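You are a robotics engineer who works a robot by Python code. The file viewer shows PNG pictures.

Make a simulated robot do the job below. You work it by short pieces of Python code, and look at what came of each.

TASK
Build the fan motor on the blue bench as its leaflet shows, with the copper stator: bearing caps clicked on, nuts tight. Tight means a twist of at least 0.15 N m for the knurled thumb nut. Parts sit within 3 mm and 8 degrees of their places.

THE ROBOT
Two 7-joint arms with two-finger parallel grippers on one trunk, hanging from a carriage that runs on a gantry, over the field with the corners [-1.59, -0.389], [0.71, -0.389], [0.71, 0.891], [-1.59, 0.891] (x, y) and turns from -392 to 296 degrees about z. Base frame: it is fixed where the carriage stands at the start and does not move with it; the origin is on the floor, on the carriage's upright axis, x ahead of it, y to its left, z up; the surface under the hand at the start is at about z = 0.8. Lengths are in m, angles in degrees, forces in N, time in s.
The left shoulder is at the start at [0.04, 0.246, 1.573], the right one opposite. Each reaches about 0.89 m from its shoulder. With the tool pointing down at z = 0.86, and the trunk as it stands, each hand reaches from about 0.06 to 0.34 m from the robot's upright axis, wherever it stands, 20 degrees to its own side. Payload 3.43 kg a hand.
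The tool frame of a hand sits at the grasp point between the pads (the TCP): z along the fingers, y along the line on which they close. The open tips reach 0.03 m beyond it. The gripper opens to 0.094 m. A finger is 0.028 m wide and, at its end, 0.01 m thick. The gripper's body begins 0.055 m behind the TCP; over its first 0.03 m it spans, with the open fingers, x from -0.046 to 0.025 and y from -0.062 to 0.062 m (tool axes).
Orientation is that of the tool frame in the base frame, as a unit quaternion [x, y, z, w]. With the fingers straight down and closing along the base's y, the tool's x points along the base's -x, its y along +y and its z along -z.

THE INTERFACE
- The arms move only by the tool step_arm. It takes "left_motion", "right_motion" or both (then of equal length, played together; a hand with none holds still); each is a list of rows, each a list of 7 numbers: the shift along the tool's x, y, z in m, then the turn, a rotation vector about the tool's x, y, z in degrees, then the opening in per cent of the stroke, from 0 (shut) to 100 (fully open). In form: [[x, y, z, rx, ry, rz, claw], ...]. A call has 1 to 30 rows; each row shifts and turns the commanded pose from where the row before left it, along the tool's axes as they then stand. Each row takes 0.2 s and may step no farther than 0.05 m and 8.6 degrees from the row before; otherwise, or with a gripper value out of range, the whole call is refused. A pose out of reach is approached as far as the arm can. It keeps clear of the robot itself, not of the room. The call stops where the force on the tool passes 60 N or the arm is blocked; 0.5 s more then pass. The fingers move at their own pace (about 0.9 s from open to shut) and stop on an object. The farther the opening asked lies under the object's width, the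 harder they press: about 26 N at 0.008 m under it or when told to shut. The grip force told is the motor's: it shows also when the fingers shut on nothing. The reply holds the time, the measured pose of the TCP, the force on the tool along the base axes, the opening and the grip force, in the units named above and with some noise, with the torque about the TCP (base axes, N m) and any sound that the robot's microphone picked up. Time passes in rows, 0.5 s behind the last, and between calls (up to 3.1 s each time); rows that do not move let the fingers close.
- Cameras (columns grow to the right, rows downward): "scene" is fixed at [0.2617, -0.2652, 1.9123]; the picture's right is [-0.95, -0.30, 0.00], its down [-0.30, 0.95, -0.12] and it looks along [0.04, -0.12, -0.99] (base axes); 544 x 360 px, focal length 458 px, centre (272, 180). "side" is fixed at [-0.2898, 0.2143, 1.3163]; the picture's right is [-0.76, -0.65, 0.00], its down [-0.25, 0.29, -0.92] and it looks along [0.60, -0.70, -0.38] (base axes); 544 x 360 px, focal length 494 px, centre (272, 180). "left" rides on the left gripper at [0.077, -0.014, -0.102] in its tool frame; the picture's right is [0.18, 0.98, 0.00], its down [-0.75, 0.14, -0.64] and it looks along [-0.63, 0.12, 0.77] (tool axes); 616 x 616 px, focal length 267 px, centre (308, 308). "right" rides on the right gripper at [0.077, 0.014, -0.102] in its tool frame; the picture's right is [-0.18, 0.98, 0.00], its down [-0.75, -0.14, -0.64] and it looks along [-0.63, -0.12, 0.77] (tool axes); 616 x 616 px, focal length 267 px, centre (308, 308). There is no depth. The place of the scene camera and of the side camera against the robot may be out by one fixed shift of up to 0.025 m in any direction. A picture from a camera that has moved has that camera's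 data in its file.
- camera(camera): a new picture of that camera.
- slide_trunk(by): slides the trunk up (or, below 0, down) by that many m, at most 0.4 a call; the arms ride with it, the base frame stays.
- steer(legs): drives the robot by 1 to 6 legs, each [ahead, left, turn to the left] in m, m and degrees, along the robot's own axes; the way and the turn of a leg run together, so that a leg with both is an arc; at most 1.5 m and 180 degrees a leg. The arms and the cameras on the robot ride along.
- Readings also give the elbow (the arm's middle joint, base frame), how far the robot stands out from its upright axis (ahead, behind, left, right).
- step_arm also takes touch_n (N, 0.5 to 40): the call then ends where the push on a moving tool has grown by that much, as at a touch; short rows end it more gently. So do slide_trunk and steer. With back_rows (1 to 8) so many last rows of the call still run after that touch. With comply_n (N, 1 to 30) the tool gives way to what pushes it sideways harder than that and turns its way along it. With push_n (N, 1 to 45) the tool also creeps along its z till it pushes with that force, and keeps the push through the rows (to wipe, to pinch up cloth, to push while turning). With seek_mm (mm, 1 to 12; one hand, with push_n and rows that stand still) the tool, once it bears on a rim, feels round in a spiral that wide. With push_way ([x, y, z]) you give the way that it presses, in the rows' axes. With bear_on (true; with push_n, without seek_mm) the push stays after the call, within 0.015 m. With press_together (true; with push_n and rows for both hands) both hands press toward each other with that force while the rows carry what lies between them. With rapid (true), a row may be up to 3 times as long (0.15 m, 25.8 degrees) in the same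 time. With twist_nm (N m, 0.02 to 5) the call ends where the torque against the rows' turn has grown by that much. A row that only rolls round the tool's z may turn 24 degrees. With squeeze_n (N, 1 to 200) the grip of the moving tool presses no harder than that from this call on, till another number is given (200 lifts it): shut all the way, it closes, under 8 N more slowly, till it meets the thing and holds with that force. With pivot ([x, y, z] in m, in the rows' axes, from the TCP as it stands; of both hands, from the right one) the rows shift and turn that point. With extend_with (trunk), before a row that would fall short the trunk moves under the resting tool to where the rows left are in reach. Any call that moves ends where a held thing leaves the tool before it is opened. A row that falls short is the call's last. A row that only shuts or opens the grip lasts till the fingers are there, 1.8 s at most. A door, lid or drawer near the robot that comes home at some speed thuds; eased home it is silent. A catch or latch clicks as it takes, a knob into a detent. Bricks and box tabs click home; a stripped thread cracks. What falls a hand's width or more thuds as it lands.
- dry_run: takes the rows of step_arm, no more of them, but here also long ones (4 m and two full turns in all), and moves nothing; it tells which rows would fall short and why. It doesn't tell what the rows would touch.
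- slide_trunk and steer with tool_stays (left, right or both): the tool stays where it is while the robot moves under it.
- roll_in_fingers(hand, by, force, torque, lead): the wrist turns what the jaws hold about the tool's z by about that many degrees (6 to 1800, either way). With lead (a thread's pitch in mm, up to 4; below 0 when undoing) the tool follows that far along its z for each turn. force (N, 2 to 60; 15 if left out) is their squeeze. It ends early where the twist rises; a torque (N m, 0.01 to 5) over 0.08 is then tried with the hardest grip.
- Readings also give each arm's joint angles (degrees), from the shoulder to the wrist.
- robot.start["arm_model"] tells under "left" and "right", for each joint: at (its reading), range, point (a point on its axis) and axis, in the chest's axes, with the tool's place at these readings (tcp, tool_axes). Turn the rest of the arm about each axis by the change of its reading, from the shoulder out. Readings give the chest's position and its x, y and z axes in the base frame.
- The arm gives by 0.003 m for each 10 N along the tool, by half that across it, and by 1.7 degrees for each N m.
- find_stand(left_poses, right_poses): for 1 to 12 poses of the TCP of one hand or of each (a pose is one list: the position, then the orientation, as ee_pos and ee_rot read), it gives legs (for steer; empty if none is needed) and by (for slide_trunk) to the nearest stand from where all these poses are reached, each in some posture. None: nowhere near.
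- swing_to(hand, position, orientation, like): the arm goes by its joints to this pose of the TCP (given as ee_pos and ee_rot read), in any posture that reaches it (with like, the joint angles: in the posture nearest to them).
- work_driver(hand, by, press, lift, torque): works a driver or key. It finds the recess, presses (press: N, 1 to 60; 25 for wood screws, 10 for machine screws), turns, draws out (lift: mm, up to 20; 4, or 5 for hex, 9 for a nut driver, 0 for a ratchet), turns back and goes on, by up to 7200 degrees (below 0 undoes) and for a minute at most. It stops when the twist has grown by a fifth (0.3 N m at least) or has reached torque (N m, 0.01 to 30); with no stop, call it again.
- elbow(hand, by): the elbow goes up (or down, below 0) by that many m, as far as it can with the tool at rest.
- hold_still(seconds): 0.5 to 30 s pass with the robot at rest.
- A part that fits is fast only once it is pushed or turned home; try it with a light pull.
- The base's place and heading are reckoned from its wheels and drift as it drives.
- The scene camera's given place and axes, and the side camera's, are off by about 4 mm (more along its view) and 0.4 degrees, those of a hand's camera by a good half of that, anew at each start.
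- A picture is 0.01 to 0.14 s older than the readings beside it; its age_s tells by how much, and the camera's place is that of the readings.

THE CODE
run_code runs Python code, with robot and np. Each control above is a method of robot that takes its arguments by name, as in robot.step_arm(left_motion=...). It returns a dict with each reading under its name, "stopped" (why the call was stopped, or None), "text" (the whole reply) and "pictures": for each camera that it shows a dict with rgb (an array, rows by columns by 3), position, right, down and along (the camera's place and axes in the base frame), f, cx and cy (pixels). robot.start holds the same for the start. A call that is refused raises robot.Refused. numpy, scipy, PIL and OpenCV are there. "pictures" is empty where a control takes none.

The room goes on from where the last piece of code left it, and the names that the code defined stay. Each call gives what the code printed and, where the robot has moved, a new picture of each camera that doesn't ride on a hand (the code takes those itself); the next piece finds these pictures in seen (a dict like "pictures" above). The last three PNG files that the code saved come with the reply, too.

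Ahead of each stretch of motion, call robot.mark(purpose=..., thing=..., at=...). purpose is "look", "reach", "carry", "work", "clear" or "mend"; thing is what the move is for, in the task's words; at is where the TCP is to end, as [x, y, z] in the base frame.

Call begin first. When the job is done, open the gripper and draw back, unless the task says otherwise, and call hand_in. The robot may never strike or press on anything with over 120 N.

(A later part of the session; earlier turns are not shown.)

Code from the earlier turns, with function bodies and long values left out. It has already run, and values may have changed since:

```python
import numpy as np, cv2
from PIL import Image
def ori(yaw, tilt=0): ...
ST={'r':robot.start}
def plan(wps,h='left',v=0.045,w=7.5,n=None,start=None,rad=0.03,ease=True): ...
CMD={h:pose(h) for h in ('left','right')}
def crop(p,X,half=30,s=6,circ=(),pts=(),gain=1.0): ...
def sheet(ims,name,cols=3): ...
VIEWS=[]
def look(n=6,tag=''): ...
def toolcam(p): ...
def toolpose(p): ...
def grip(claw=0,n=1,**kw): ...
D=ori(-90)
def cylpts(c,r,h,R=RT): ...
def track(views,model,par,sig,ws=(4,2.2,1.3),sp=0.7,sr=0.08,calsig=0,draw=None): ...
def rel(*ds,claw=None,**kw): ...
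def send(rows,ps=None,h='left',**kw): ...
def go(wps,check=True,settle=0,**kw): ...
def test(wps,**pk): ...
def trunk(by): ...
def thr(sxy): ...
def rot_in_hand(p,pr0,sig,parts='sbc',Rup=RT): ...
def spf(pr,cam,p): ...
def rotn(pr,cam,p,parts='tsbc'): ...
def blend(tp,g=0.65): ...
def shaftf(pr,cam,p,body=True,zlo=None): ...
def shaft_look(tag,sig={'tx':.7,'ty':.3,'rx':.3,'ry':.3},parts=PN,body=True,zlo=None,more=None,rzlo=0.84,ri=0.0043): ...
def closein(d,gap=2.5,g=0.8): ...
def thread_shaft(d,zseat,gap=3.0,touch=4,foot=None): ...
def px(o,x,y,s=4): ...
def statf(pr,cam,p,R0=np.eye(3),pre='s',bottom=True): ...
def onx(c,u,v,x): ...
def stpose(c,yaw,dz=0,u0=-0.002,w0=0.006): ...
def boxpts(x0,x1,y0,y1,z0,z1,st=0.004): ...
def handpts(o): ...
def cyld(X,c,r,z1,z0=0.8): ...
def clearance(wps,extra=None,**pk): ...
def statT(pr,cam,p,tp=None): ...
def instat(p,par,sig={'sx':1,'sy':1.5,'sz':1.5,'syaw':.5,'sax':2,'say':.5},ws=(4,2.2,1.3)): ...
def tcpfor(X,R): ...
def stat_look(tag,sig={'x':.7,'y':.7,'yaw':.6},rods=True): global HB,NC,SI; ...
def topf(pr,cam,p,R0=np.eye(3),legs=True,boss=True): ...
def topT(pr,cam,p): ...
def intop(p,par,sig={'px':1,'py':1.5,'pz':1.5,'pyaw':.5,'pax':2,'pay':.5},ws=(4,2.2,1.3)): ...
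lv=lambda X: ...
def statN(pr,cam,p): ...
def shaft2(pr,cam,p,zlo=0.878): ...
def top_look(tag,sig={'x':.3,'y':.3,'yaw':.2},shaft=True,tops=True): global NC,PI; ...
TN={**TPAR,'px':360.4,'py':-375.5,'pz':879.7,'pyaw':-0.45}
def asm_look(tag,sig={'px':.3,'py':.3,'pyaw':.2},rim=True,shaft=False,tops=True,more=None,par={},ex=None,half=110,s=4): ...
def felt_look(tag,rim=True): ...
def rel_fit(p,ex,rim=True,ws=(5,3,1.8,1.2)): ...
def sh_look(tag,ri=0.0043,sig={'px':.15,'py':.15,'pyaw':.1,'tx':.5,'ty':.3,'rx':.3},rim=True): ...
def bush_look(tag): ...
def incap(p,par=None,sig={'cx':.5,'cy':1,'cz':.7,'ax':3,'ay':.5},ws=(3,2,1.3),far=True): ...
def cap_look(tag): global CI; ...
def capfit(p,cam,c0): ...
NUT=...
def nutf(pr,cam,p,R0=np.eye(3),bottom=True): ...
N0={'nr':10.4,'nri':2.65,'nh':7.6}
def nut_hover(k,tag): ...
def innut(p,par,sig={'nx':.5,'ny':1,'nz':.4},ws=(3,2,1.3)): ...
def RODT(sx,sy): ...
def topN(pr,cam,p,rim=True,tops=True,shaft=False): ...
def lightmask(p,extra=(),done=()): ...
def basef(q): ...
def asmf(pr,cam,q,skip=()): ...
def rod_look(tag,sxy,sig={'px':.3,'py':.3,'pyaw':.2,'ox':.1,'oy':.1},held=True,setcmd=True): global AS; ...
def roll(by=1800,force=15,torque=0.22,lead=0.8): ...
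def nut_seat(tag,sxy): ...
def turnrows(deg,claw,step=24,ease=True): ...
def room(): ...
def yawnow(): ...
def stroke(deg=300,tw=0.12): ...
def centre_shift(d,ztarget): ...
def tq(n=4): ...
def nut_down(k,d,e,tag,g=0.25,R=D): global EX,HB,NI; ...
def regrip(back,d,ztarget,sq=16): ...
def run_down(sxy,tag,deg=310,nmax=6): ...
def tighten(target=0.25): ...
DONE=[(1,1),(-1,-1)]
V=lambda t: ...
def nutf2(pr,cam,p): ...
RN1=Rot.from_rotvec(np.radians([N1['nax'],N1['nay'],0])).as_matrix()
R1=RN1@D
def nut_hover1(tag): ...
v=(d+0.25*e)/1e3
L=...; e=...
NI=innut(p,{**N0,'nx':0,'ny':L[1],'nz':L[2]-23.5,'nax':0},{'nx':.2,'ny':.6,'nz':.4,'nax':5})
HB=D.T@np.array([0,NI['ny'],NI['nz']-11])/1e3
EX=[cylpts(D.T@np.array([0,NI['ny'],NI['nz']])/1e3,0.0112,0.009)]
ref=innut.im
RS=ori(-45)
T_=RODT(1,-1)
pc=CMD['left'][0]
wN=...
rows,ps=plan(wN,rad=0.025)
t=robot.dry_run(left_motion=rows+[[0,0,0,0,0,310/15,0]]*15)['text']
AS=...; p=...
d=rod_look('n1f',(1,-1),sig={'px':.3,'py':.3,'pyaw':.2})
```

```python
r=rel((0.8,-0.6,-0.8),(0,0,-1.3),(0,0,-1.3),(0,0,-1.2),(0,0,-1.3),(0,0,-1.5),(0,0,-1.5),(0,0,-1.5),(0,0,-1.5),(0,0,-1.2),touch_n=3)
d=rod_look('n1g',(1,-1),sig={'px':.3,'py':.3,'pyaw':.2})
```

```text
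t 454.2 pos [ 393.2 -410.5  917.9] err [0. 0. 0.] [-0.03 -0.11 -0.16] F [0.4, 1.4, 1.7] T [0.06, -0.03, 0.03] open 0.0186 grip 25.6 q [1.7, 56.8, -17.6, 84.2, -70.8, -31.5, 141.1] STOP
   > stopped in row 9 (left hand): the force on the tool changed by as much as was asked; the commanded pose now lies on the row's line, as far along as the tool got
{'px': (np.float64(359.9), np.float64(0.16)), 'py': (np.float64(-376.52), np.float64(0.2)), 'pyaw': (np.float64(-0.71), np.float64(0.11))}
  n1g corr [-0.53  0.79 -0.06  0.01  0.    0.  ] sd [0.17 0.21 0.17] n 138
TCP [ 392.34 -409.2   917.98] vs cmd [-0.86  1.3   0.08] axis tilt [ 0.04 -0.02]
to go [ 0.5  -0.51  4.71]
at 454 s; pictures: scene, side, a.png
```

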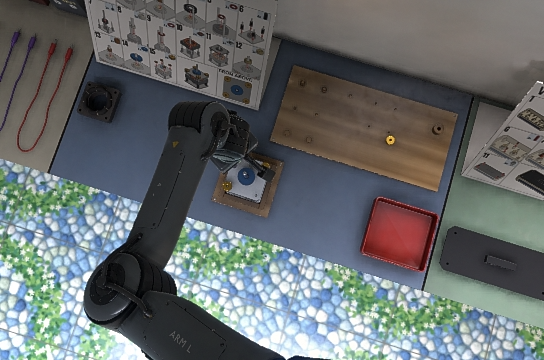

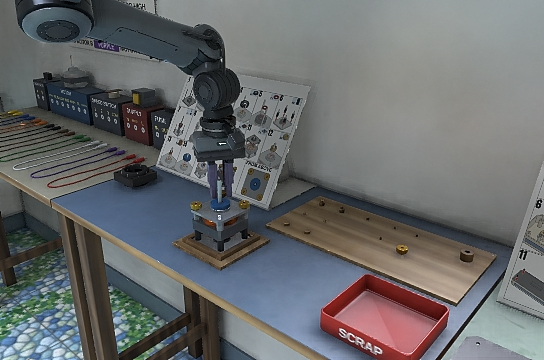

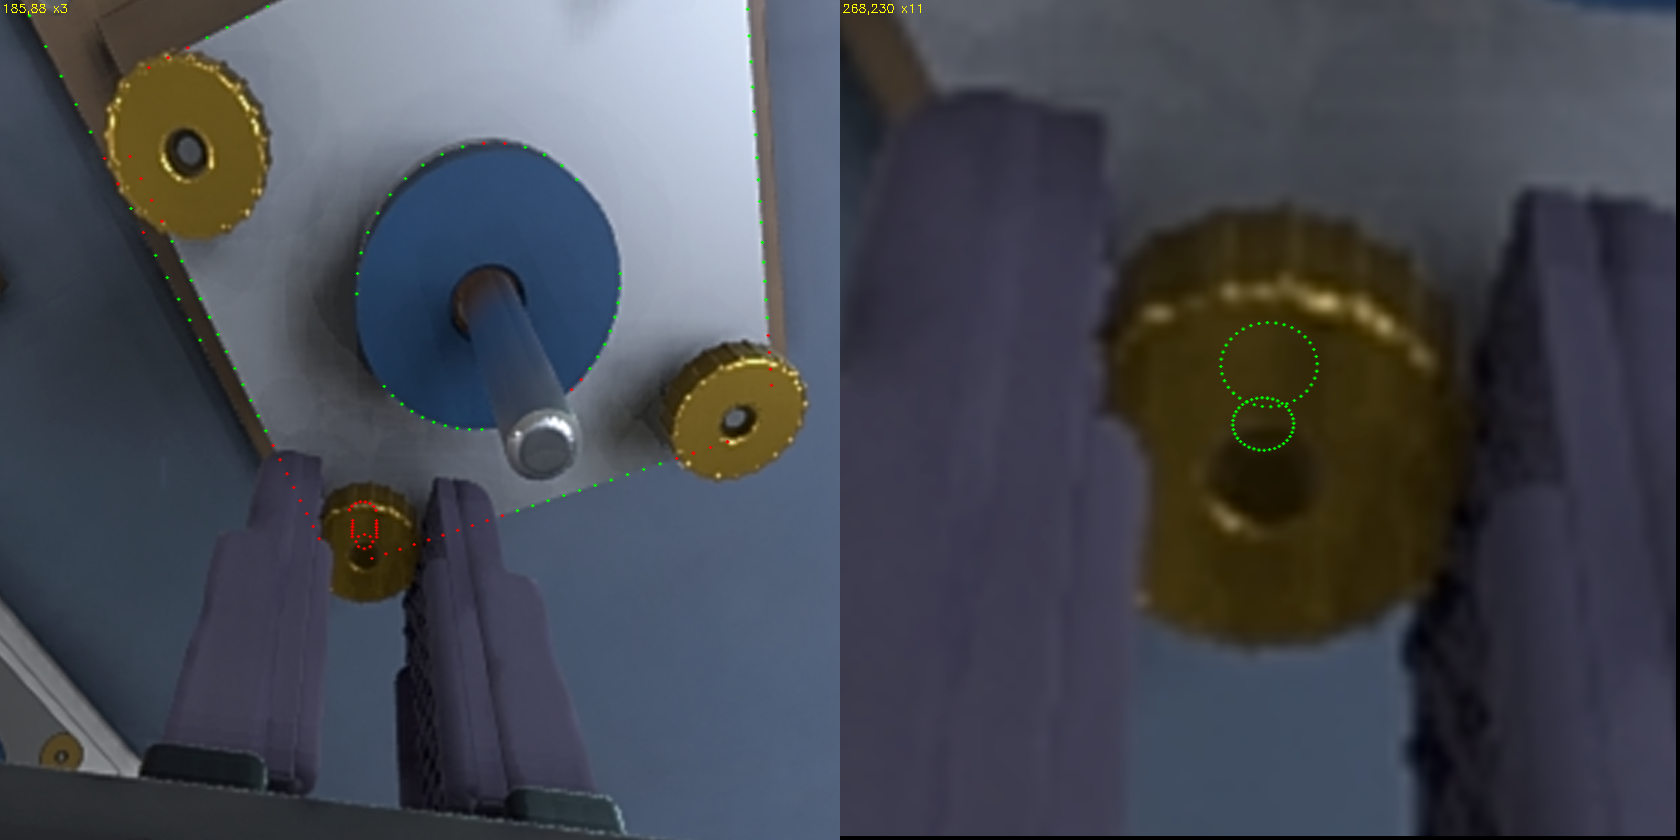

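```python
t=robot.dry_run(left_motion=turnrows(310,0))['text'];print(t[:100]);assert 'every row' in t
robot.mark(purpose='work',thing='knurled thumb nut',at=[0.3926,-0.4096,0.914])
r,tot=run_down((1,-1),'n1s')
```

```text
every row is in reach
t 457.9 pos [ 392.6 -409.7  916.4] err [0. 0. 0.] [0. 0. 0.] F [-0.7, 0.7, 3.1] T [0.02, -0.02, 0.02] open 0.0189 grip 15.9 q [30.5, 70.1, -66.3, 87.6, -55.2, -15.8, -155.1] 
{'px': (np.float64(359.56), np.float64(0.14)), 'py': (np.float64(-376.21), np.float64(0.21)), 'pyaw': (np.float64(-0.62), np.float64(0.15))}
  n1s0 corr [-1.62  0.69  0.89  0.02  0.03  0.03] sd [0.16 0.17 0.26] n 151
TCP [ 392.02 -409.27  917.18] vs cmd [-0.58  0.43  0.78] axis tilt [ 0.08 -0.  ]
to go [0.52 0.04 5.51]
>>> stroke 0 turned 310 total 310 room [20.0, -350.0]
t 462.7 pos [ 393.5 -409.7  915. ] err [ 1.1 -0.5 -2.4] [-0.02  0.11  0.01] F [2.3, 0.8, 0.0] T [-0.03, 0.01, 0.03] open 0.0193 grip 14.0 q [1.5, 56.0, -16.4, 83.6, -71.5, -32.2, 140.4] 
t 466.4 pos [ 394.  -409.3  915.9] err [0. 0. 0.] [0. 0. 0.] F [0.8, 2.6, 3.8] T [0.02, -0.07, 0.05] open 0.019 grip 15.1 q [30.3, 69.8, -65.9, 86.9, -55.6, -15.5, -155.6] 
{'px': (np.float64(359.61), np.float64(0.14)), 'py': (np.float64(-375.95), np.float64(0.2)), 'pyaw': (np.float64(-0.55), np.float64(0.15))}
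  n1s1 corr [-0.98  0.39  0.19  0.02  0.01  0.03] sd [0.15 0.17 0.25] n 155
TCP [ 394.11 -408.49  916.  ] vs cmd [0.11 0.81 0.1 ] axis tilt [0.02 0.26]
to go [-1.44 -0.6   6.69]
>>> stroke 1 turned 310 total 620 room [20.0, -350.0]
t 471.9 pos [ 391.8 -408.3  915.7] err [-1.3  0.6 -1. ] [-0.04 -0.19  0.35] F [2.0, 3.0, 0.1] T [0.04, -0.01, 0.06] open 0.0198 grip 14.4 q [1.1, 55.3, -15.4, 83.8, -71.8, -33.2, 140.3] 
t 475.5 pos [ 392.9 -409.5  913.9] err [0. 0. 0.] [0. 0. 0.] F [2.6, 2.9, 0.2] T [0.06, -0.17, 0.02] open 0.0191 grip 14.7 q [30.0, 69.8, -65.6, 87.2, -55.3, -16.1, -155.2] 
{'px': (np.float64(359.49), np.float64(0.14)), 'py': (np.float64(-376.19), np.float64(0.21)), 'pyaw': (np.float64(-0.7), np.float64(0.14))}
  n1s2 corr [-1.11  0.4   1.16  0.01  0.02  0.05] sd [0.16 0.17 0.26] n 157
TCP [ 392.78 -409.04  915.56] vs cmd [-0.12  0.46  1.66] axis tilt [0.28 0.03]
to go [-0.47 -0.23  7.13]
>>> stroke 2 turned 310 total 930 room [20.0, -350.0]
t 480.3 pos [ 393.5 -408.7  913.2] err [ 1.   0.5 -2.8] [-0.15  0.2   0.12] F [1.7, 2.5, 1.0] T [0.1, -0.03, -0.01] open 0.0202 grip 14.7 q [0.8, 55.0, -15.0, 83.5, -71.5, -33.2, 139.8] 
t 484.1 pos [ 393.8 -408.7  913.2] err [0. 0. 0.] [0. 0. 0.] F [4.8, 2.1, 3.4] T [0.06, -0.11, 0.04] open 0.0188 grip 14.1 q [30.0, 69.6, -65.7, 86.7, -55.3, -15.9, -155.5] 
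{'px': (np.float64(359.49), np.float64(0.14)), 'py': (np.float64(-376.07), np.float64(0.2)), 'pyaw': (np.float64(-0.55), np.float64(0.15))}
  n1s3 corr [-0.58  0.85  0.85  0.02  0.01  0.  ] sd [0.15 0.16 0.24] n 160
TCP [ 394.36 -408.55  914.25] vs cmd [0.56 0.15 1.05] axis tilt [0.23 0.18]
to go [-1.93 -0.61  8.44]
>>> stroke 3 turned 310 total 1240 room [20.0, -350.0]
t 489.1 pos [ 391.8 -408.6  912.4] err [-1.2  0.4 -2.8] [0.02 0.04 0.26] F [2.8, 4.5, 1.7] T [0.08, -0.08, 0.01] open 0.02 grip 15.6 q [0.8, 54.5, -14.8, 83.3, -71.8, -33.8, 139.7] 
t 492.9 pos [ 390.5 -411.2  911.9] err [0. 0. 0.] [0. 0. 0.] F [0.6, -0.6, 0.2] T [0.06, -0.03, -0.01] open 0.0188 grip 15.4 q [28.1, 69.1, -63.2, 86.7, -55.6, -16.6, -134.8] STOP
   > stopped in row 14 (left hand): the torque grew by the amount asked; the commanded pose is now the measured one
{'px': (np.float64(359.61), np.float64(0.15)), 'py': (np.float64(-377.04), np.float64(0.24)), 'pyaw': (np.float64(-0.64), np.float64(0.17))}
  n1s4 corr [-1.15 -0.41  0.34 -0.02  0.01  0.03] sd [0.17 0.21 0.3 ] n 141
TCP [ 390.38 -411.51  912.63] vs cmd [-0.12 -0.31  0.73] axis tilt [ 0.09 -0.17]
to go [ 2.16  1.58 10.06]
>>> stroke 4 turned 289 total 1530 room [40.0, -330.0]
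at 493 s; pictures: scene, side, a.png
```

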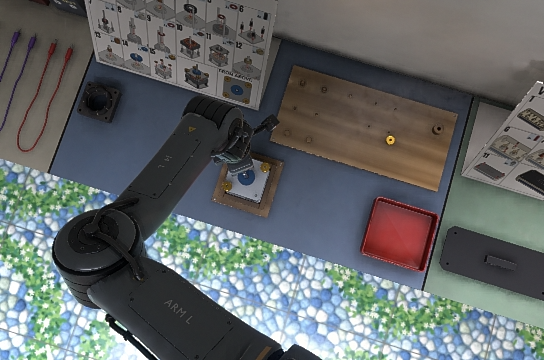

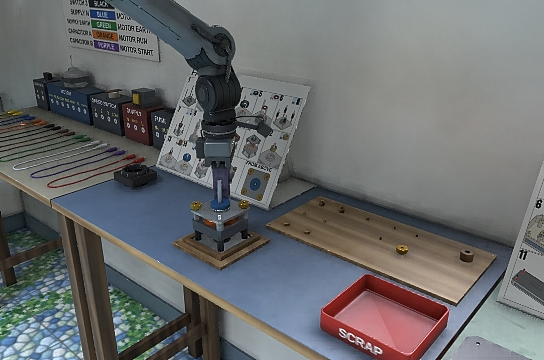

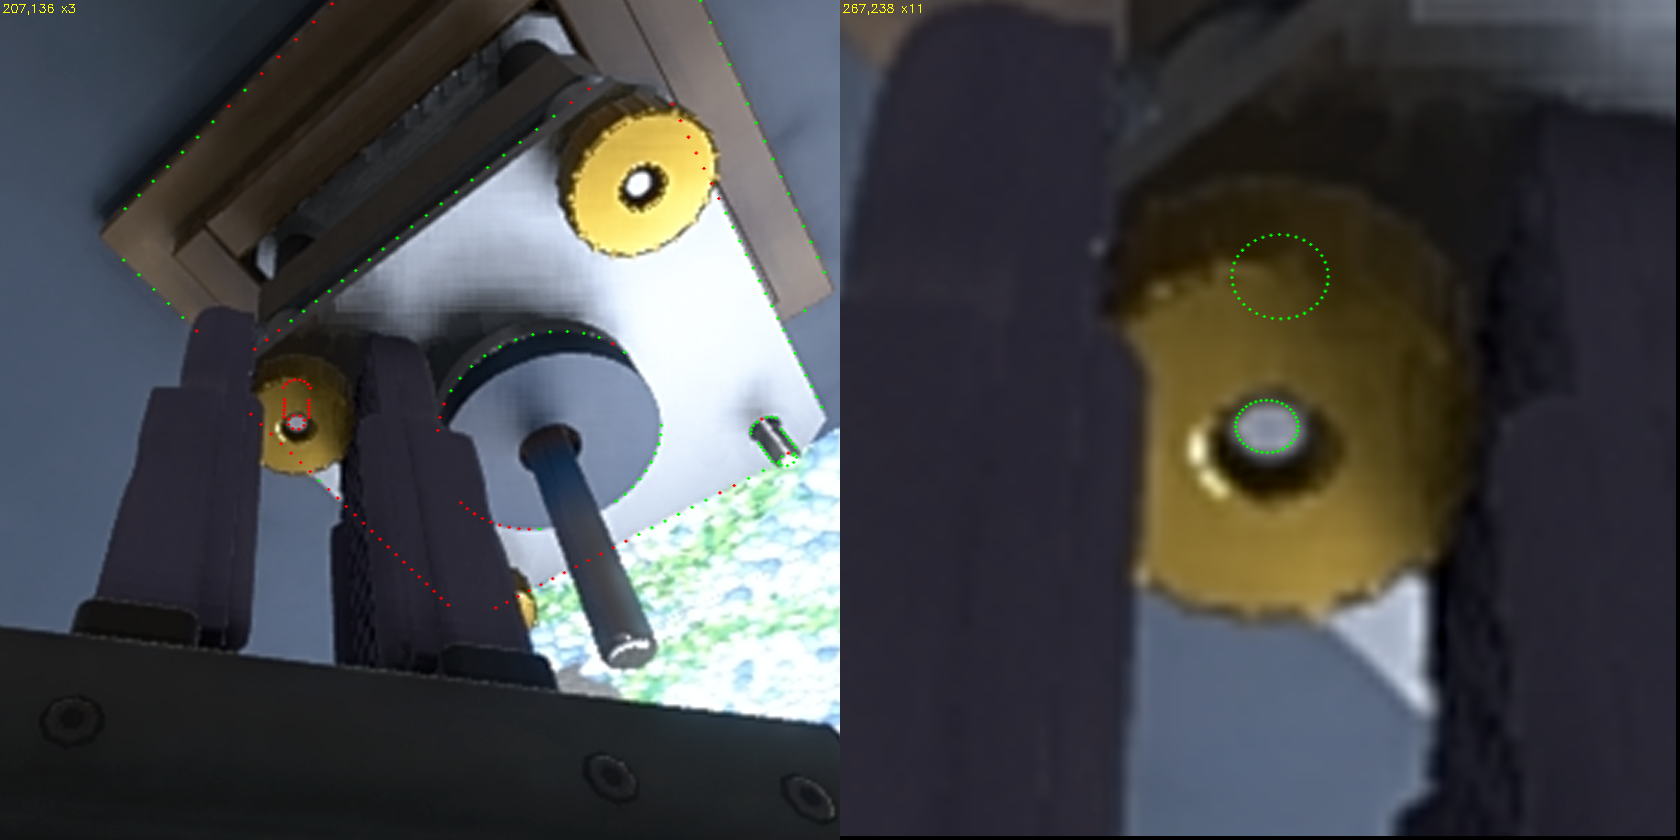

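```python
def tighten(d,target=0.3,maxdeg=60):
    t0=ST['r']['left_ft_torque'][2];y0=yawnow();pv=CMD['left'][1].T@np.array([d[0],d[1],0])/1e3*0.85
    kw={'pivot':[float(pv[0]),float(pv[1]),0.0]} if np.linalg.norm(pv)>0.0008 else {}
    r=send([[0,0,0,0,0,0,0]]+[[0,0,0,0,0,3.0,0]]*int(maxdeg//3),None,twist_nm=float(np.clip(target-min(t0,0.05),0.25,0.36)),squeeze_n=200,**kw)
    print('turned',round((y0-yawnow())%360,1),r['stopped'])
    if r['stopped']:
        r=send([[0,0,0,0,0,1.25,0]]*2+[[0,0,0,0,0,0,0]]*2,None)
    print('HELD TORQUE',r['left_ft_torque'],r['left_mean force'] if 'left_mean force' in r else '','z',r['left_ee_pos'][2],'yaw',yawnow(),room())
    p=look(tag='tight');sheet([p['rgb'],crop(toolcam(p),[0,0,0.022],36,11,gain=1.3)],'a.png',2)
tighten(d,0.28,36)
```

```text
t 497.8 pos [ 390.5 -409.2  912.5] err [0. 0. 0.] [0. 0. 0.] F [-0.4, 1.4, 0.9] T [-0.01, 0.01, -0.08] open 0.0185 grip 26.2 q [30.4, 69.3, -66.3, 86.6, -55.1, -15.8, -157.7] STOP
   > stopped in row 10 (left hand): the torque grew by the amount asked; the commanded pose is now the measured one
turned 23.5 stopped in row 10 (left hand): the torque grew by the amount asked; the commanded pose is now the measured one
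t 498.9 pos [ 390.3 -409.2  912.5] err [-0.2  0.   0. ] [-0.11 -0.02  0.54] F [-1.1, 3.4, 1.1] T [-0.06, -0.01, 0.27] open 0.0185 grip 25.9 q [30.6, 69.3, -66.6, 86.7, -55.0, -15.8, -159.6] 
HELD TORQUE [-0.06, -0.01, 0.27] [-0.98, 2.41, 1.02] z 0.9125 yaw 13.553552232843455 [10.0, -360.0]
at 499 s; pictures: scene, side, a.png
```

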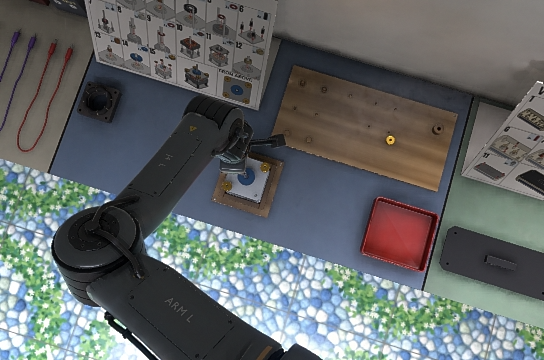

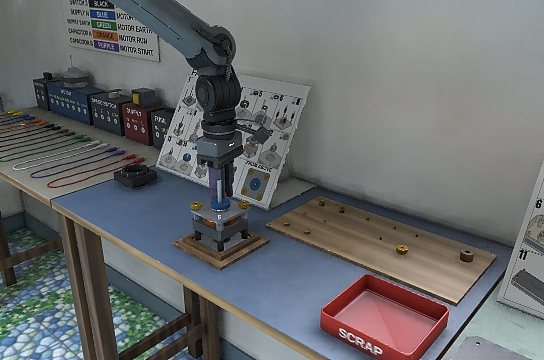

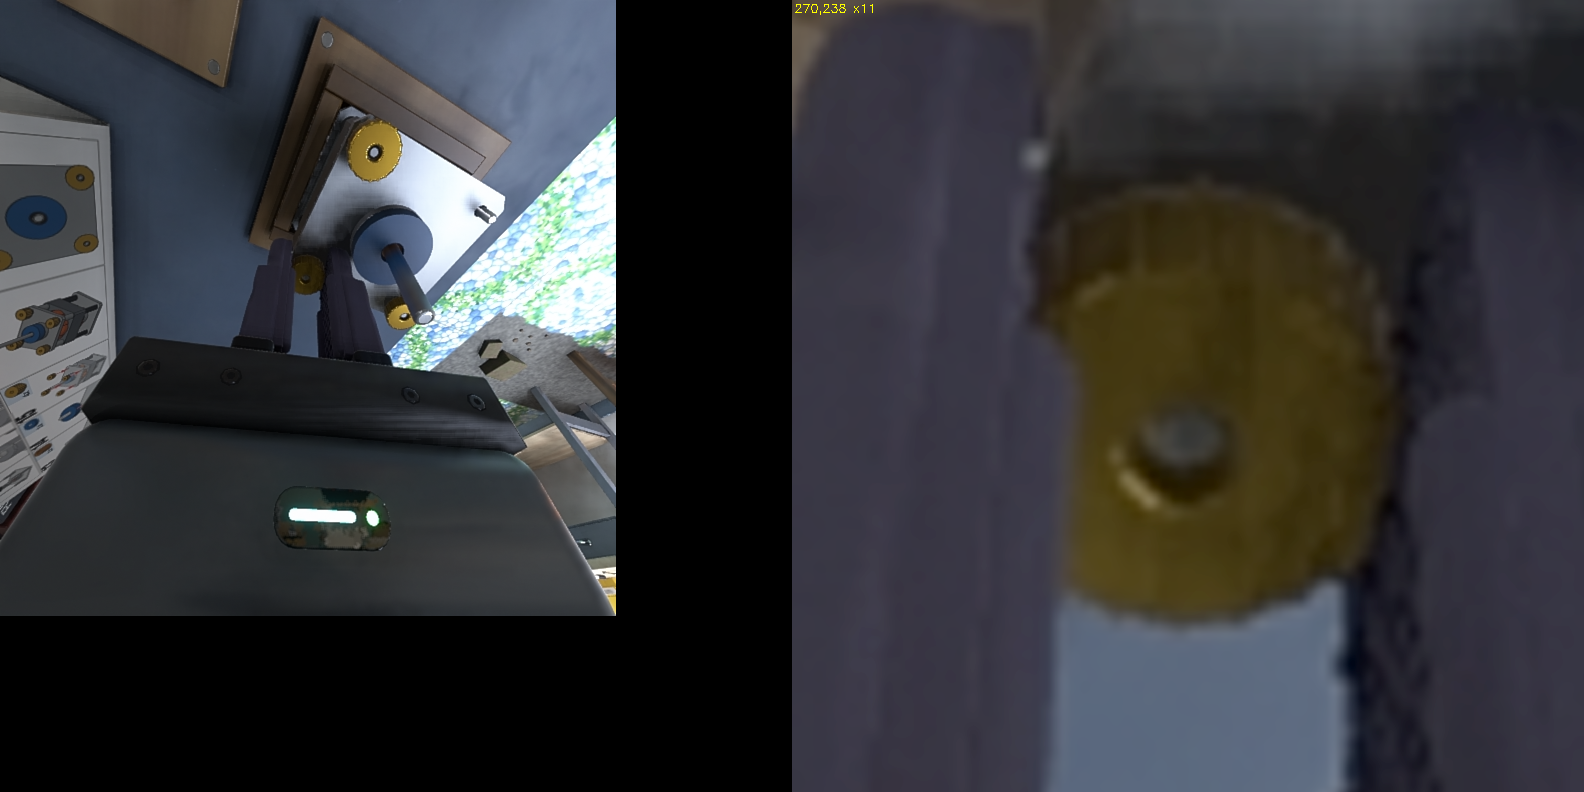

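```python
d=rod_look('n1t',(1,-1),sig={'px':1,'py':1,'pyaw':.5},setcmd=False)
tp=VIEWS[-1]['tp'];o=VIEWS[-1]['open']/2
F_=np.r_[boxpts(-0.014,0.014,o,o+0.01,0.018,0.03,0.001),boxpts(-0.014,0.014,-o-0.01,-o,0.018,0.03,0.001)]@tp[1].T+tp[0]
print('finger to cap',cyld(F_,[AS['px']/1e3,AS['py']/1e3],0.0195,0.8925)*1e3,'tips over plate',F_[:,2].min()*1e3-879.7)
Image.fromarray(crop(rod_look.cam,[0.378,-0.395,0.888],50,12,gain=1.8)).save('b.png')
```

```text
{'px': (np.float64(359.68), np.float64(0.14)), 'py': (np.float64(-375.6), np.float64(0.22)), 'pyaw': (np.float64(-0.72), np.float64(0.16))}
  n1t corr [-0.66 -0.18  0.83  0.01  0.01  0.01] sd [0.15 0.17 0.27] n 161
TCP [ 389.75 -409.89  912.95] vs cmd [-0.75 -0.69  0.45] axis tilt [-0.02  0.12]
to go [2.91 1.13 9.74]
finger to cap 2.770317653609168 tips over plate 3.211260484105196
at 499 s; pictures: a.png, b.png
```

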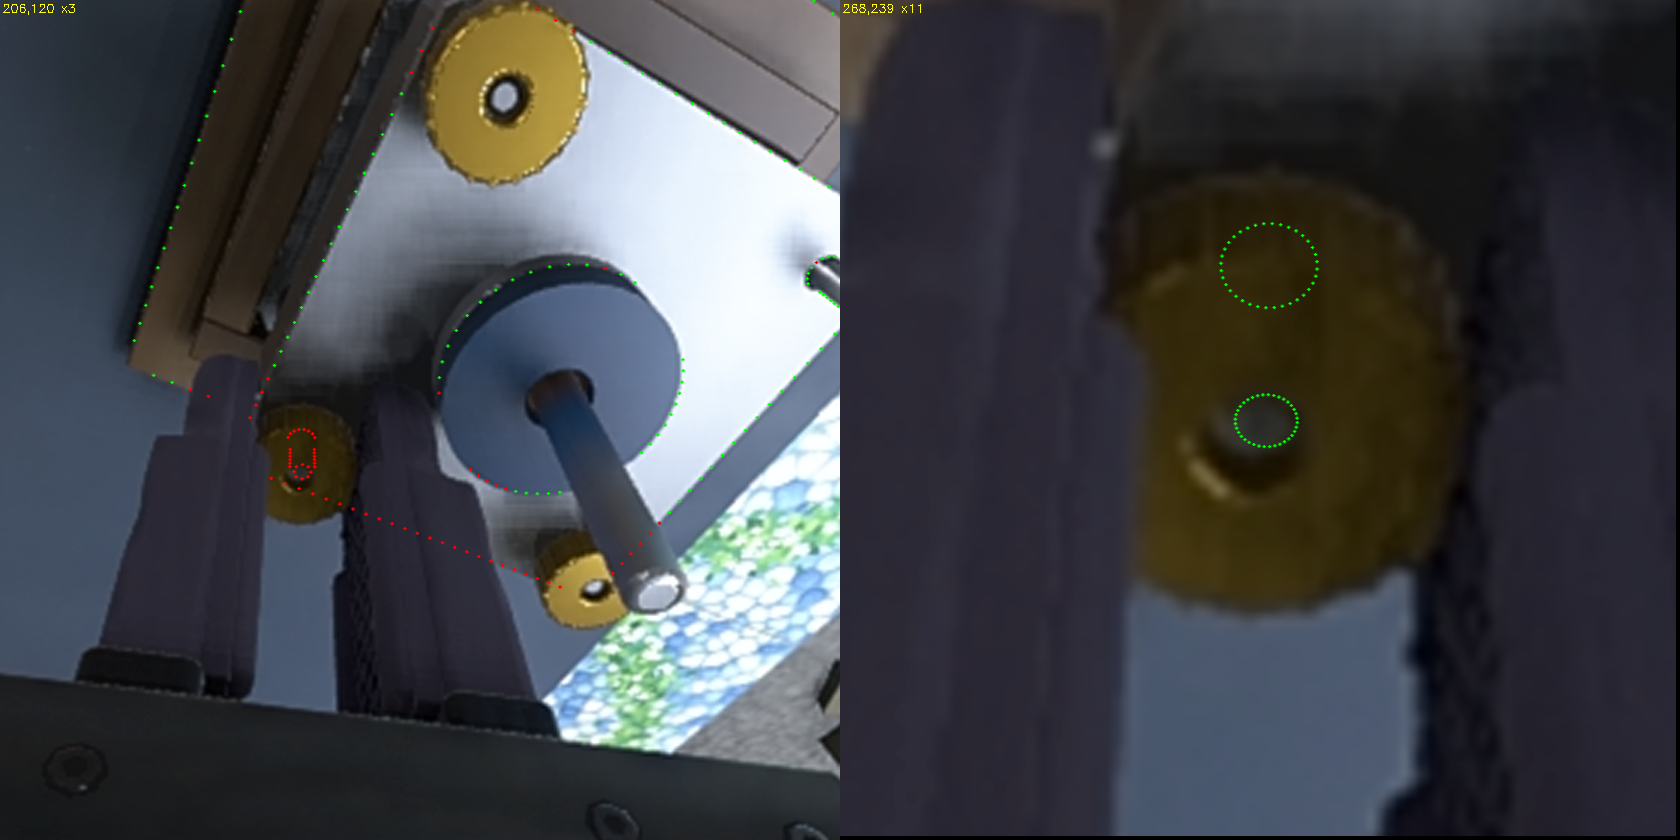

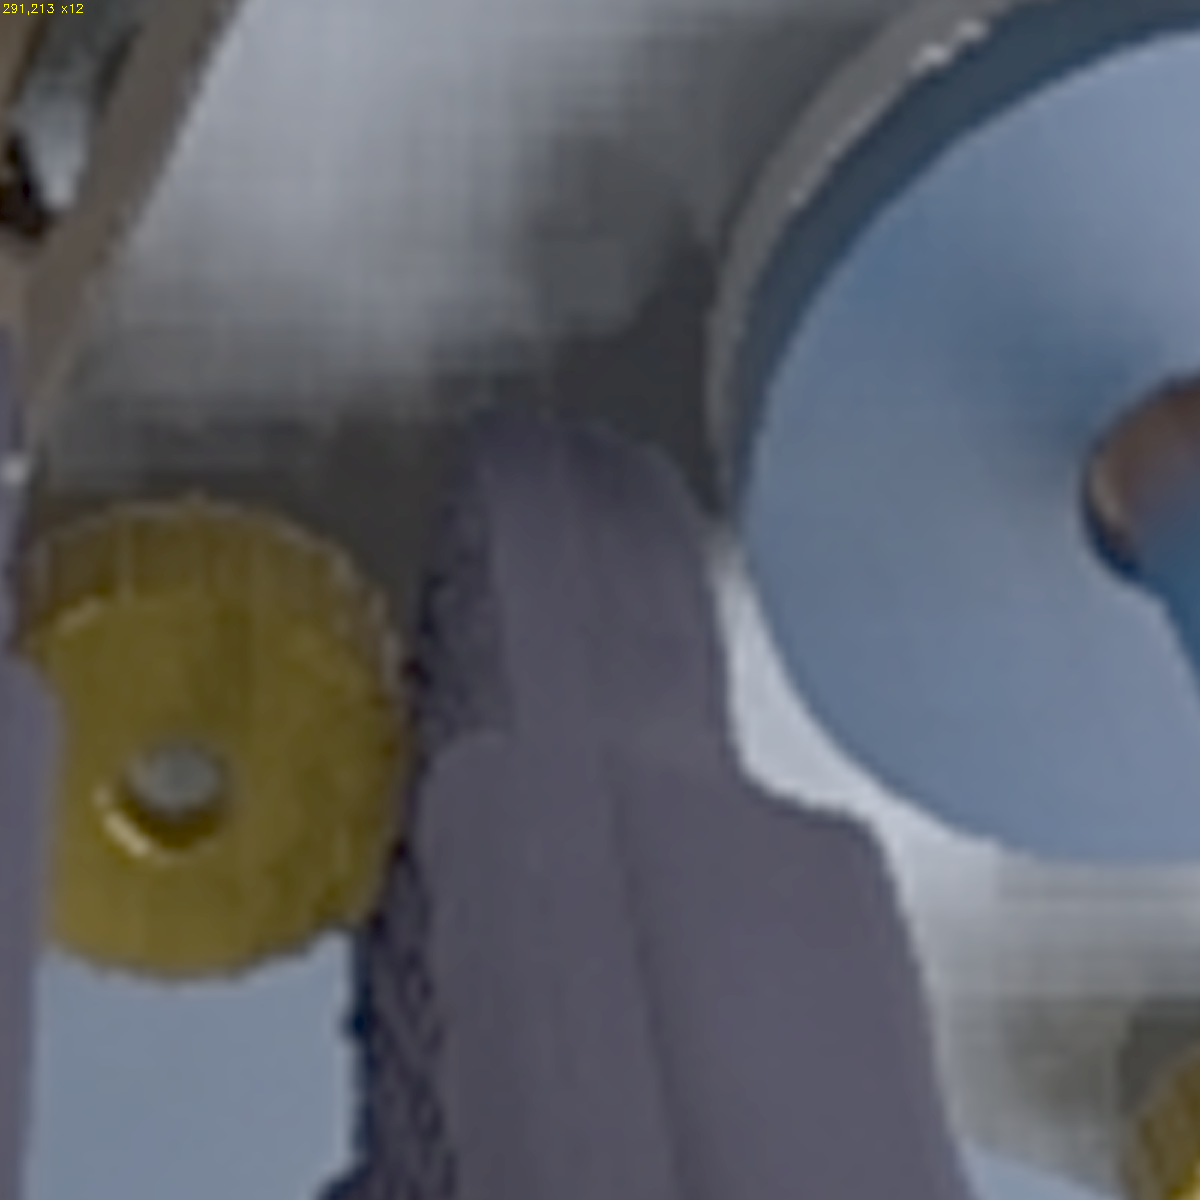

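```python
DONE=[(1,1),(-1,-1),(1,-1)]
robot.mark(purpose='clear',thing='knurled thumb nut',at=[0.39,-0.42,0.95])
r=grip(24)
q=look(tag='rel3');tp=toolpose(q);CMD['left']=tp;pc,Rc_=tp;y0=yawnow();print(y0)
R2=ori(135);Pn=NUT[2]+[0,0,0.0235]
wM=[(pc+[0.002,-0.002,0.028],Rc_,24),(pc+[-0.02,-0.05,0.045],ori(y0+20),34),(Pn+[0.03,0.012,0.06],ori(120),38),(Pn+[0,0,0.022],R2,38)]
clearance(wM,rad=0.02)
if test(wM,rad=0.02):
    robot.mark(purpose='reach',thing='knurled thumb nut',at=[float(x) for x in Pn])
    r=go(wM,rad=0.02)
    d,e=nut_hover(2,'n2a')
```

```text
t 499.9 pos [ 391.1 -412.5  912.3] err [ 0.6 -3.3 -0.2] [-0.11 -0.02 -0.04] F [0.0, 0.7, 0.7] T [0.0, 0.01, -0.02] open 0.0228 grip 0.1 q [30.7, 69.3, -66.7, 86.6, -55.0, -15.7, -160.2] 
12.971307852384854
[[ 10  13  25  35  48  66  85  99 111 118 127 141 160 183 209 236 260 275
  283]
 [  5  16  28  39  46  45  54  73  90 103 118 127 140 158 180 205 225 235
  241]
 [ 88 106 117 123 122 118 113 109 104 100  95  91  86  82  77  70  55  41
   34]]
19 every row is in reach
t 504.1 pos [  61.5 -571.   865.5] err [-2.1 -0.2  1. ] [ 0.17 -0.19  0.08] F [-0.7, -0.2, 0.0] T [0.0, -0.03, -0.03] open 0.0357 grip 0.1 q [40.7, 15.1, -55.4, 50.2, -64.9, -44.2, -36.4] 
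{'nx': (np.float64(64.58), np.float64(0.11)), 'ny': (np.float64(-570.51), np.float64(0.12))}
  n2a corr [-0. -0. -0. -0. -0. -0.] sd [0.01 0.01 0.01] n 75
to go [  2.29   0.46 -22.65] err [-1.27 -0.21  0.15]
at 504 s; pictures: scene, side, a.png
```

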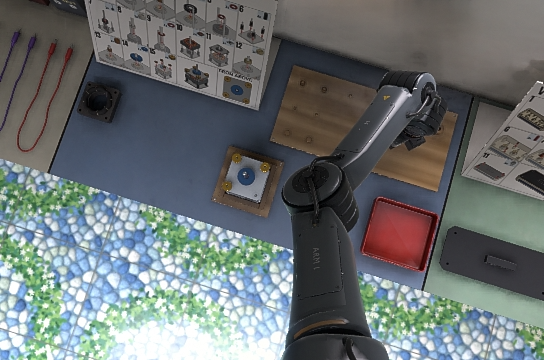

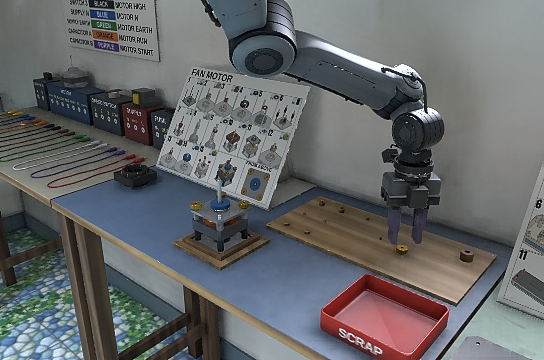

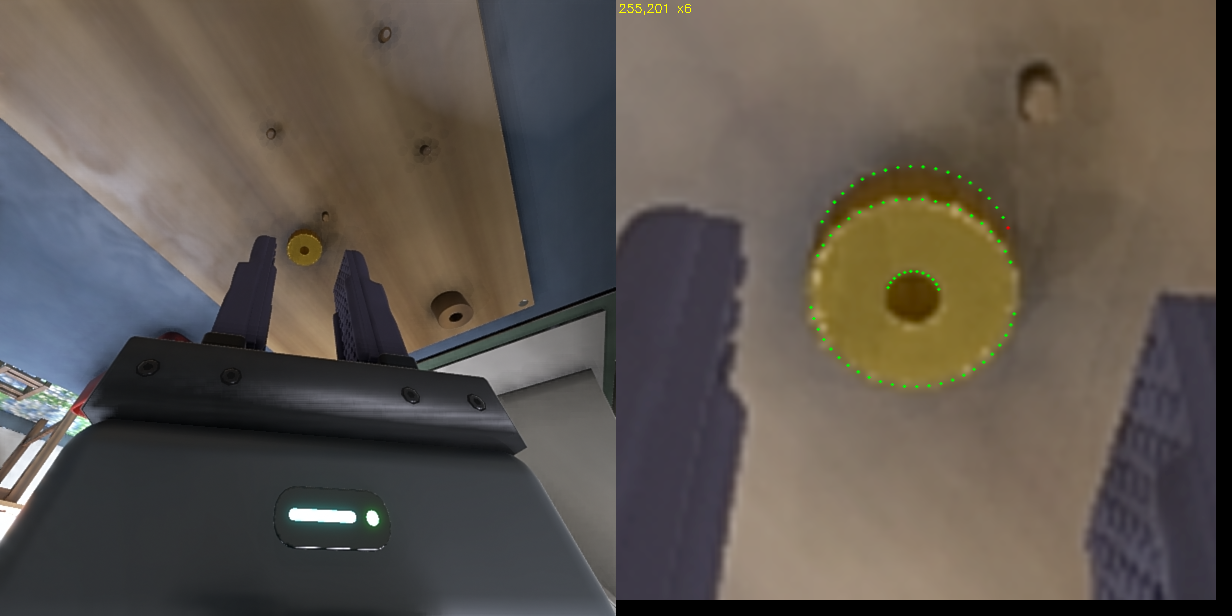

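```python
nut_down(2,d+[0,0,0.3],e,'n2',R=R2);HB[1]=0
RS=ori(-42);T_=RODT(-1,1)+[0.0003,0.0003,0];pc=CMD['left'][0]
wN=[(pc+[0.003,0.003,0.045],ori(143),0),(np.array([0.17,-0.46,0.93]),ori(225),0),(np.array([0.275,-0.355,0.948]),ori(295),0),(tcpfor(T_+[-0.002,0.002,0.022],RS),RS,0),(tcpfor(T_+[0,0,0.014],RS),RS,0)]
clearance([(w[0],w[1],21) for w in wN],extra=cylpts(HB,0.006,0.003),rad=0.025,w=8.2)
rows,ps=plan(wN,rad=0.025,w=8.2);print(len(rows));t=robot.dry_run(left_motion=rows[:30])['text'];print(t[:300])
```

```text
t 505.2 pos [  63.6 -569.2  844. ] err [-0.7  1.4  1.7] [-0.47  0.07 -0.03] F [0.3, 0.4, 1.3] T [0.02, -0.02, 0.01] open 0.0307 grip 0.0 q [40.0, 14.5, -57.1, 47.0, -59.7, -42.1, -40.3] 
{'nx': (np.float64(63.66), np.float64(0.13)), 'ny': (np.float64(-569.75), np.float64(0.14))}
  n2b corr [-0. -0. -0. -0. -0.  0.] sd [0.01 0.01 0.01] n 73
to go [-1.42 -0.77 -2.34] err [0.81 1.59 2.01]
t 505.9 pos [  63.9 -569.1  843.9] err [-1.2 -0.1 -0.4] [-0.32  0.13  0.08] F [-0.2, 0.8, -0.3] T [0.01, -0.01, 0.02] open 0.0193 grip 25.7 q [40.0, 14.5, -57.1, 47.0, -59.7, -42.1, -40.3] 
{'nx': (np.float64(0.13), np.float64(0.16)), 'ny': (np.float64(-0.71), np.float64(0.25)), 'nz': (np.float64(-25.22), np.float64(0.38))}
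  n2d corr [ 0. -0.  0.  0.  0.  0.] sd [0. 0. 0.] n 67
HB [-0.71472695  0.12904251 36.21710857]
[[281 274 250 226 205 187 173 162 156 147 137 131 129 129 110  95  84  79
   72  60  49  42  38  33  29]
 [239 236 221 200 183 169 160 156 152 147 144 141 125 110  97  87  79  68
   59  52  40  30  22  19  11]
 [ 12  33  49  57  61  65  69  73  76  80  84  88  91  93  95  97  99 101
  103 105 107 108 109 108 101]]
25
every row is in reach
at 506 s; pictures: scene, side, a.png
```

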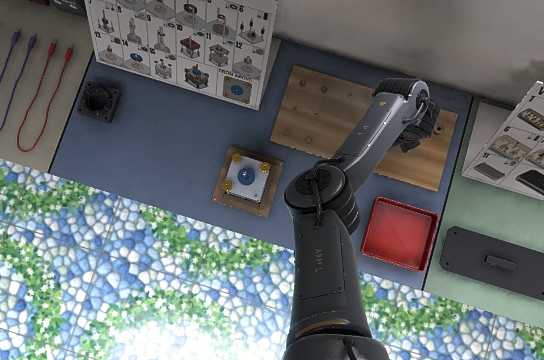

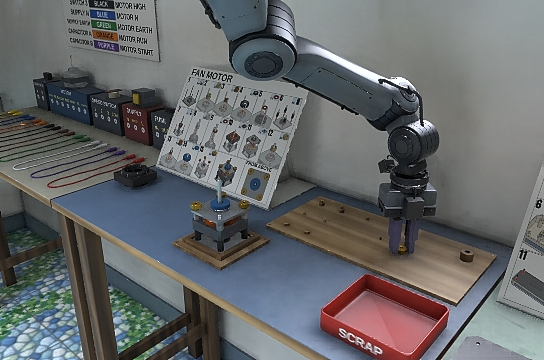

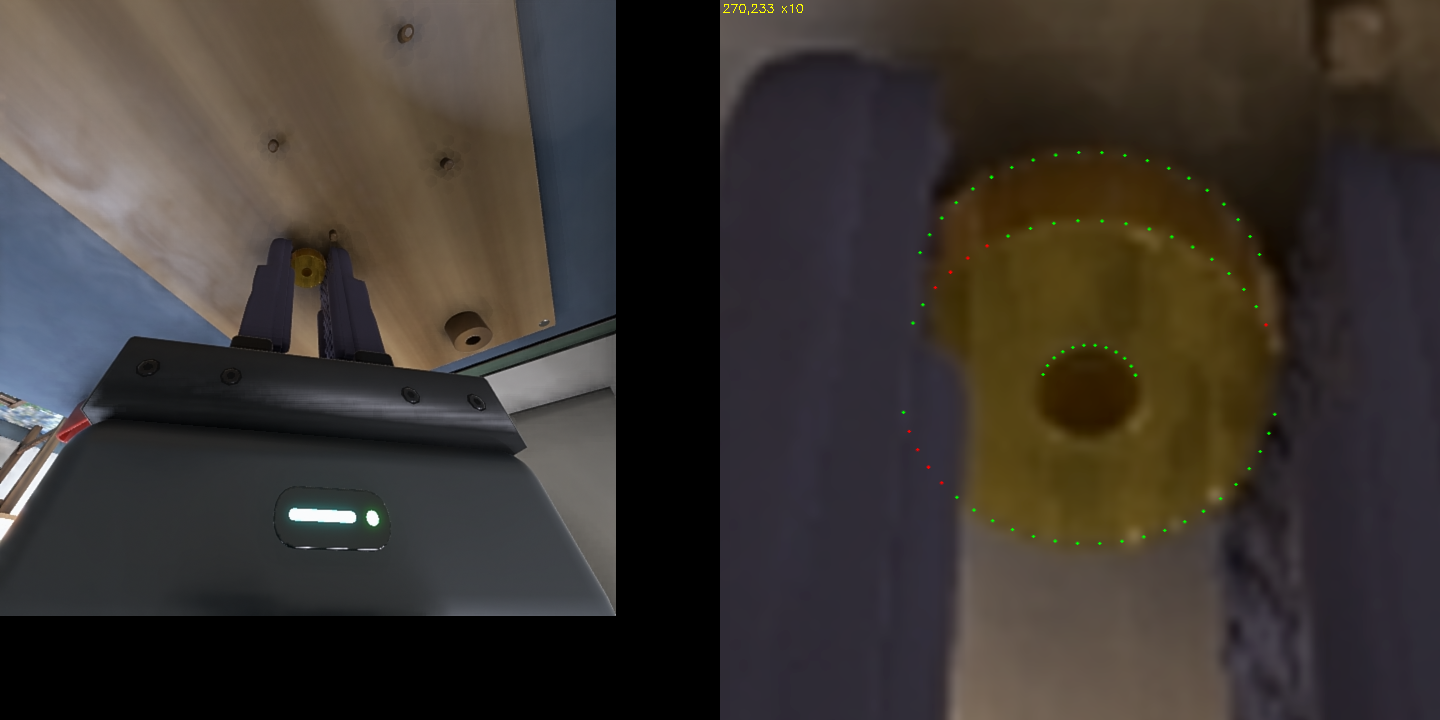

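```python
robot.mark(purpose='carry',thing='knurled thumb nut',at=[float(x) for x in tcpfor(T_,RS)])
r=go(wN,rad=0.025,w=8.2)
print(room())
p=look()
pr,cs=track([(p,lightmask(p,EX,DONE),toolpose(p))],lambda a,b,c:asmf(a,b,c,DONE),AS,{'px':1.5,'py':1.5,'pyaw':1},ws=(7,4,2.2),sp=0.8,sr=0.06);AS=pr
print(AS)
d=rod_look('n4a',(-1,1),sig={'px':.6,'py':.6,'pyaw':.4,'ox':.3,'oy':.3})
print(d)
```

```text
t 511.4 pos [ 327.6 -344.1  936.8] err [ 0.7 -2.7 -3. ] [-0.43  0.16 -0.31] F [-0.5, 0.9, 0.9] T [-0.03, 0.0, -0.03] open 0.0193 grip 26.2 q [3.7, 73.0, -41.6, 107.2, -57.7, -26.8, 152.7] 
[330.0, -20.0]
{'px': (np.float64(360.77), np.float64(0.27)), 'py': (np.float64(-376.49), np.float64(0.41)), 'pyaw': (np.float64(-0.86), np.float64(0.39))}
   corr [-1.75  0.38  0.29  0.    0.02 -0.02] sd [0.21 0.25 0.67] n 91
{'x': np.float64(360.32631361534266), 'y': np.float64(-375.2759320844141), 'yaw': np.float64(-0.32356057550747663), 'zp': np.float64(812.7739655436565), 'hp': np.float64(42.67422177960857), 'rr': np.float64(2.3366911271812216), 'zr': np.float64(820.3397907267803), 'ri': np.float64(13.31369504888452), 'ro': 15.5, 'zt': np.float64(889.6395687094566), 'rt': np.float64(1.5423703640104078), 'hr': 33.0, 'fi': 43.0, 'zf': 817.0, 'bx': np.float64(360.0743683046251), 'by': np.float64(-375.8788822855493), 'bh': np.float64(69.79596250757238), 'zb': np.float64(806.8973089126266), 'byaw': 0.05, 'px': np.float64(360.76820924659745), 'py': np.float64(-376.49443537381023), 'pz': np.float64(879.7051464402352), 'pyaw': np.float64(-0.8582566156883505), 'ph': np.float64(43.1489059088552), 'pt': np.float64(4.992086820204223), 'pr': np.float64(2.6939095174098133), 'pb': np.float64(8.539796082614307), 'pri': np.float64(13.356884390951427), 'pro': np.float64(19.289105021322456), 'ox': np.float64(0.24512320237482288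), 'oy': np.float64(0.2888092433100967), 'kx': np.float64(-0.006565583809218283), 'ky': np.float64(-0.0871815120124432), 'kz': np.float64(892.5864939296732)}
{'px': (np.float64(360.78), np.float64(0.25)), 'py': (np.float64(-376.52), np.float64(0.34)), 'pyaw': (np.float64(-0.91), np.float64(0.28)), 'ox': (np.float64(0.25), np.float64(0.3)), 'oy': (np.float64(0.29), np.float64(0.3))}
  n4a corr [-1.7   0.34 -0.02  0.01  0.02 -0.02] sd [0.21 0.25 0.66] n 78
TCP [ 326.77 -344.2   937.03] vs cmd [-0.09 -2.8  -2.78] axis tilt [-0.18 -0.33]
to go [  1.37   2.18 -11.22]
[  1.36885324   2.18291638 -11.21772478]
at 511 s; pictures: scene, side, a.png
```

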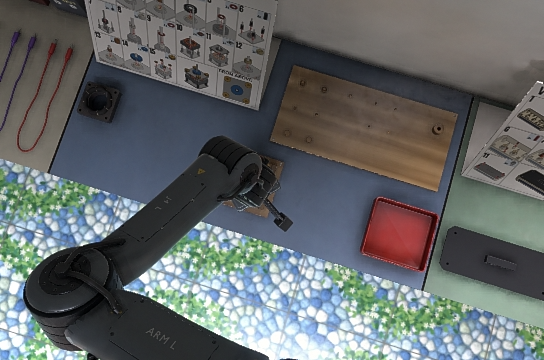

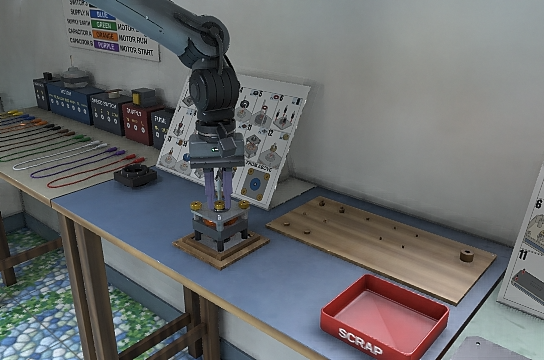

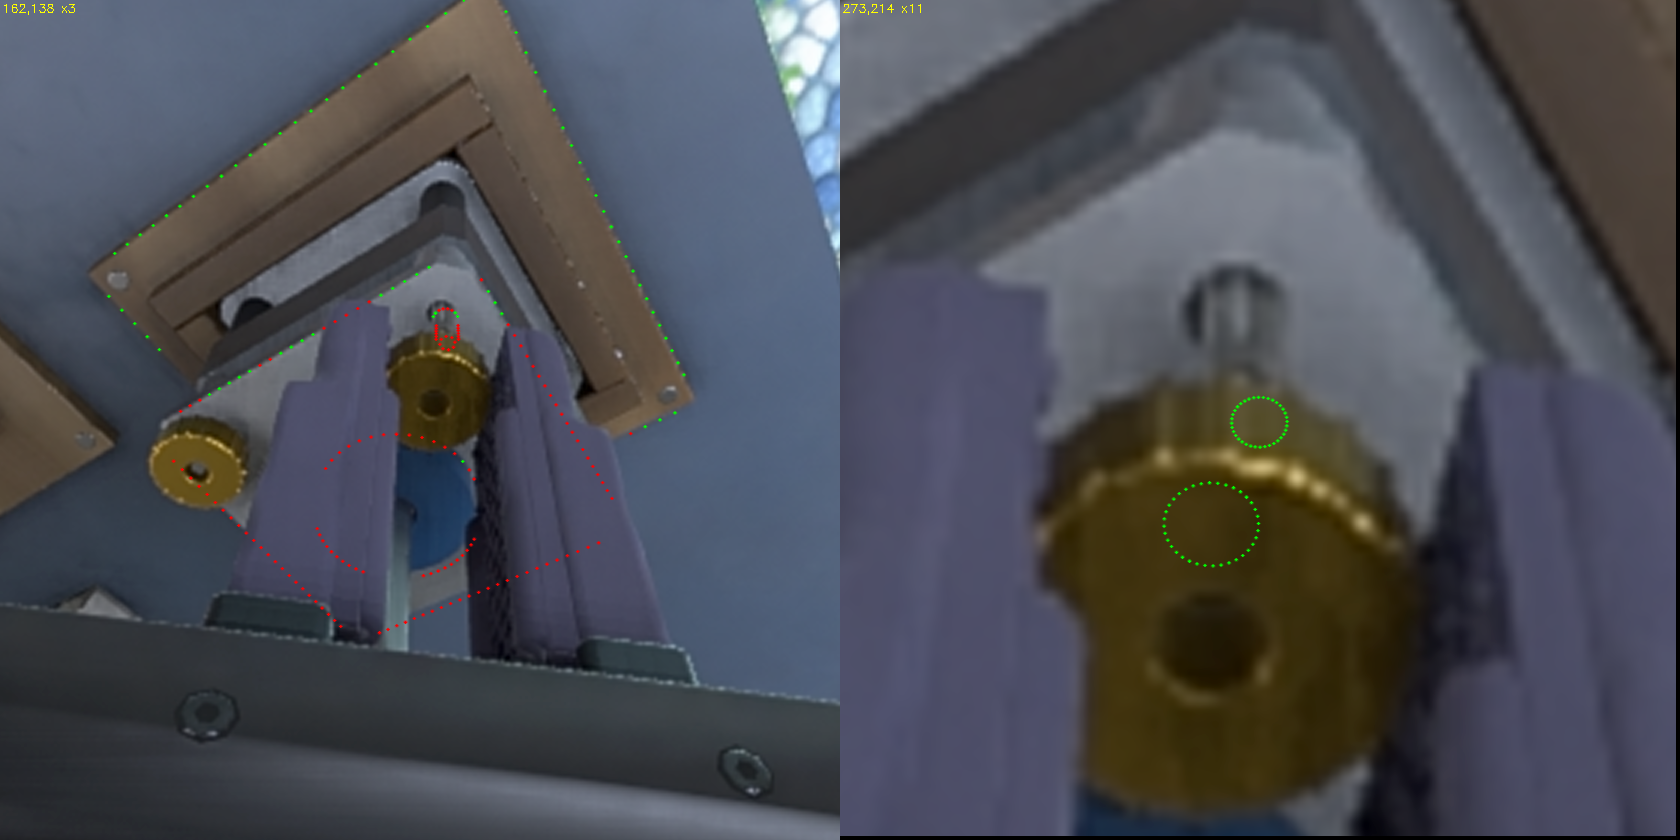

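```python
r=rel((0.55,0.9,-4.6),(0.35,0.55,-3.4))
d=rod_look('n4b',(-1,1));print(d)
```

```text
t 512.2 pos [ 329.5 -341.8  927. ] err [ 1.8  1.  -2. ] [-0.26 -0.02 -0.35] F [-0.9, 0.3, -0.9] T [0.01, -0.01, -0.01] open 0.0193 grip 25.7 q [3.3, 72.2, -42.1, 105.7, -56.4, -27.0, 151.1] 
{'px': (np.float64(360.76), np.float64(0.2)), 'py': (np.float64(-376.58), np.float64(0.24)), 'pyaw': (np.float64(-0.89), np.float64(0.18)), 'ox': (np.float64(0.25), np.float64(0.1)), 'oy': (np.float64(0.29), np.float64(0.1))}
  n4b corr [-2.17 -0.41  0.1  -0.01  0.03 -0.02] sd [0.19 0.22 0.55] n 77
TCP [ 327.56 -342.64  927.57] vs cmd [-0.11  0.11 -1.46] axis tilt [-0.08 -0.2 ]
to go [ 0.48  0.47 -1.75]
[ 0.4795695   0.46503755 -1.75220969]
at 512 s; pictures: scene, side, a.png
```

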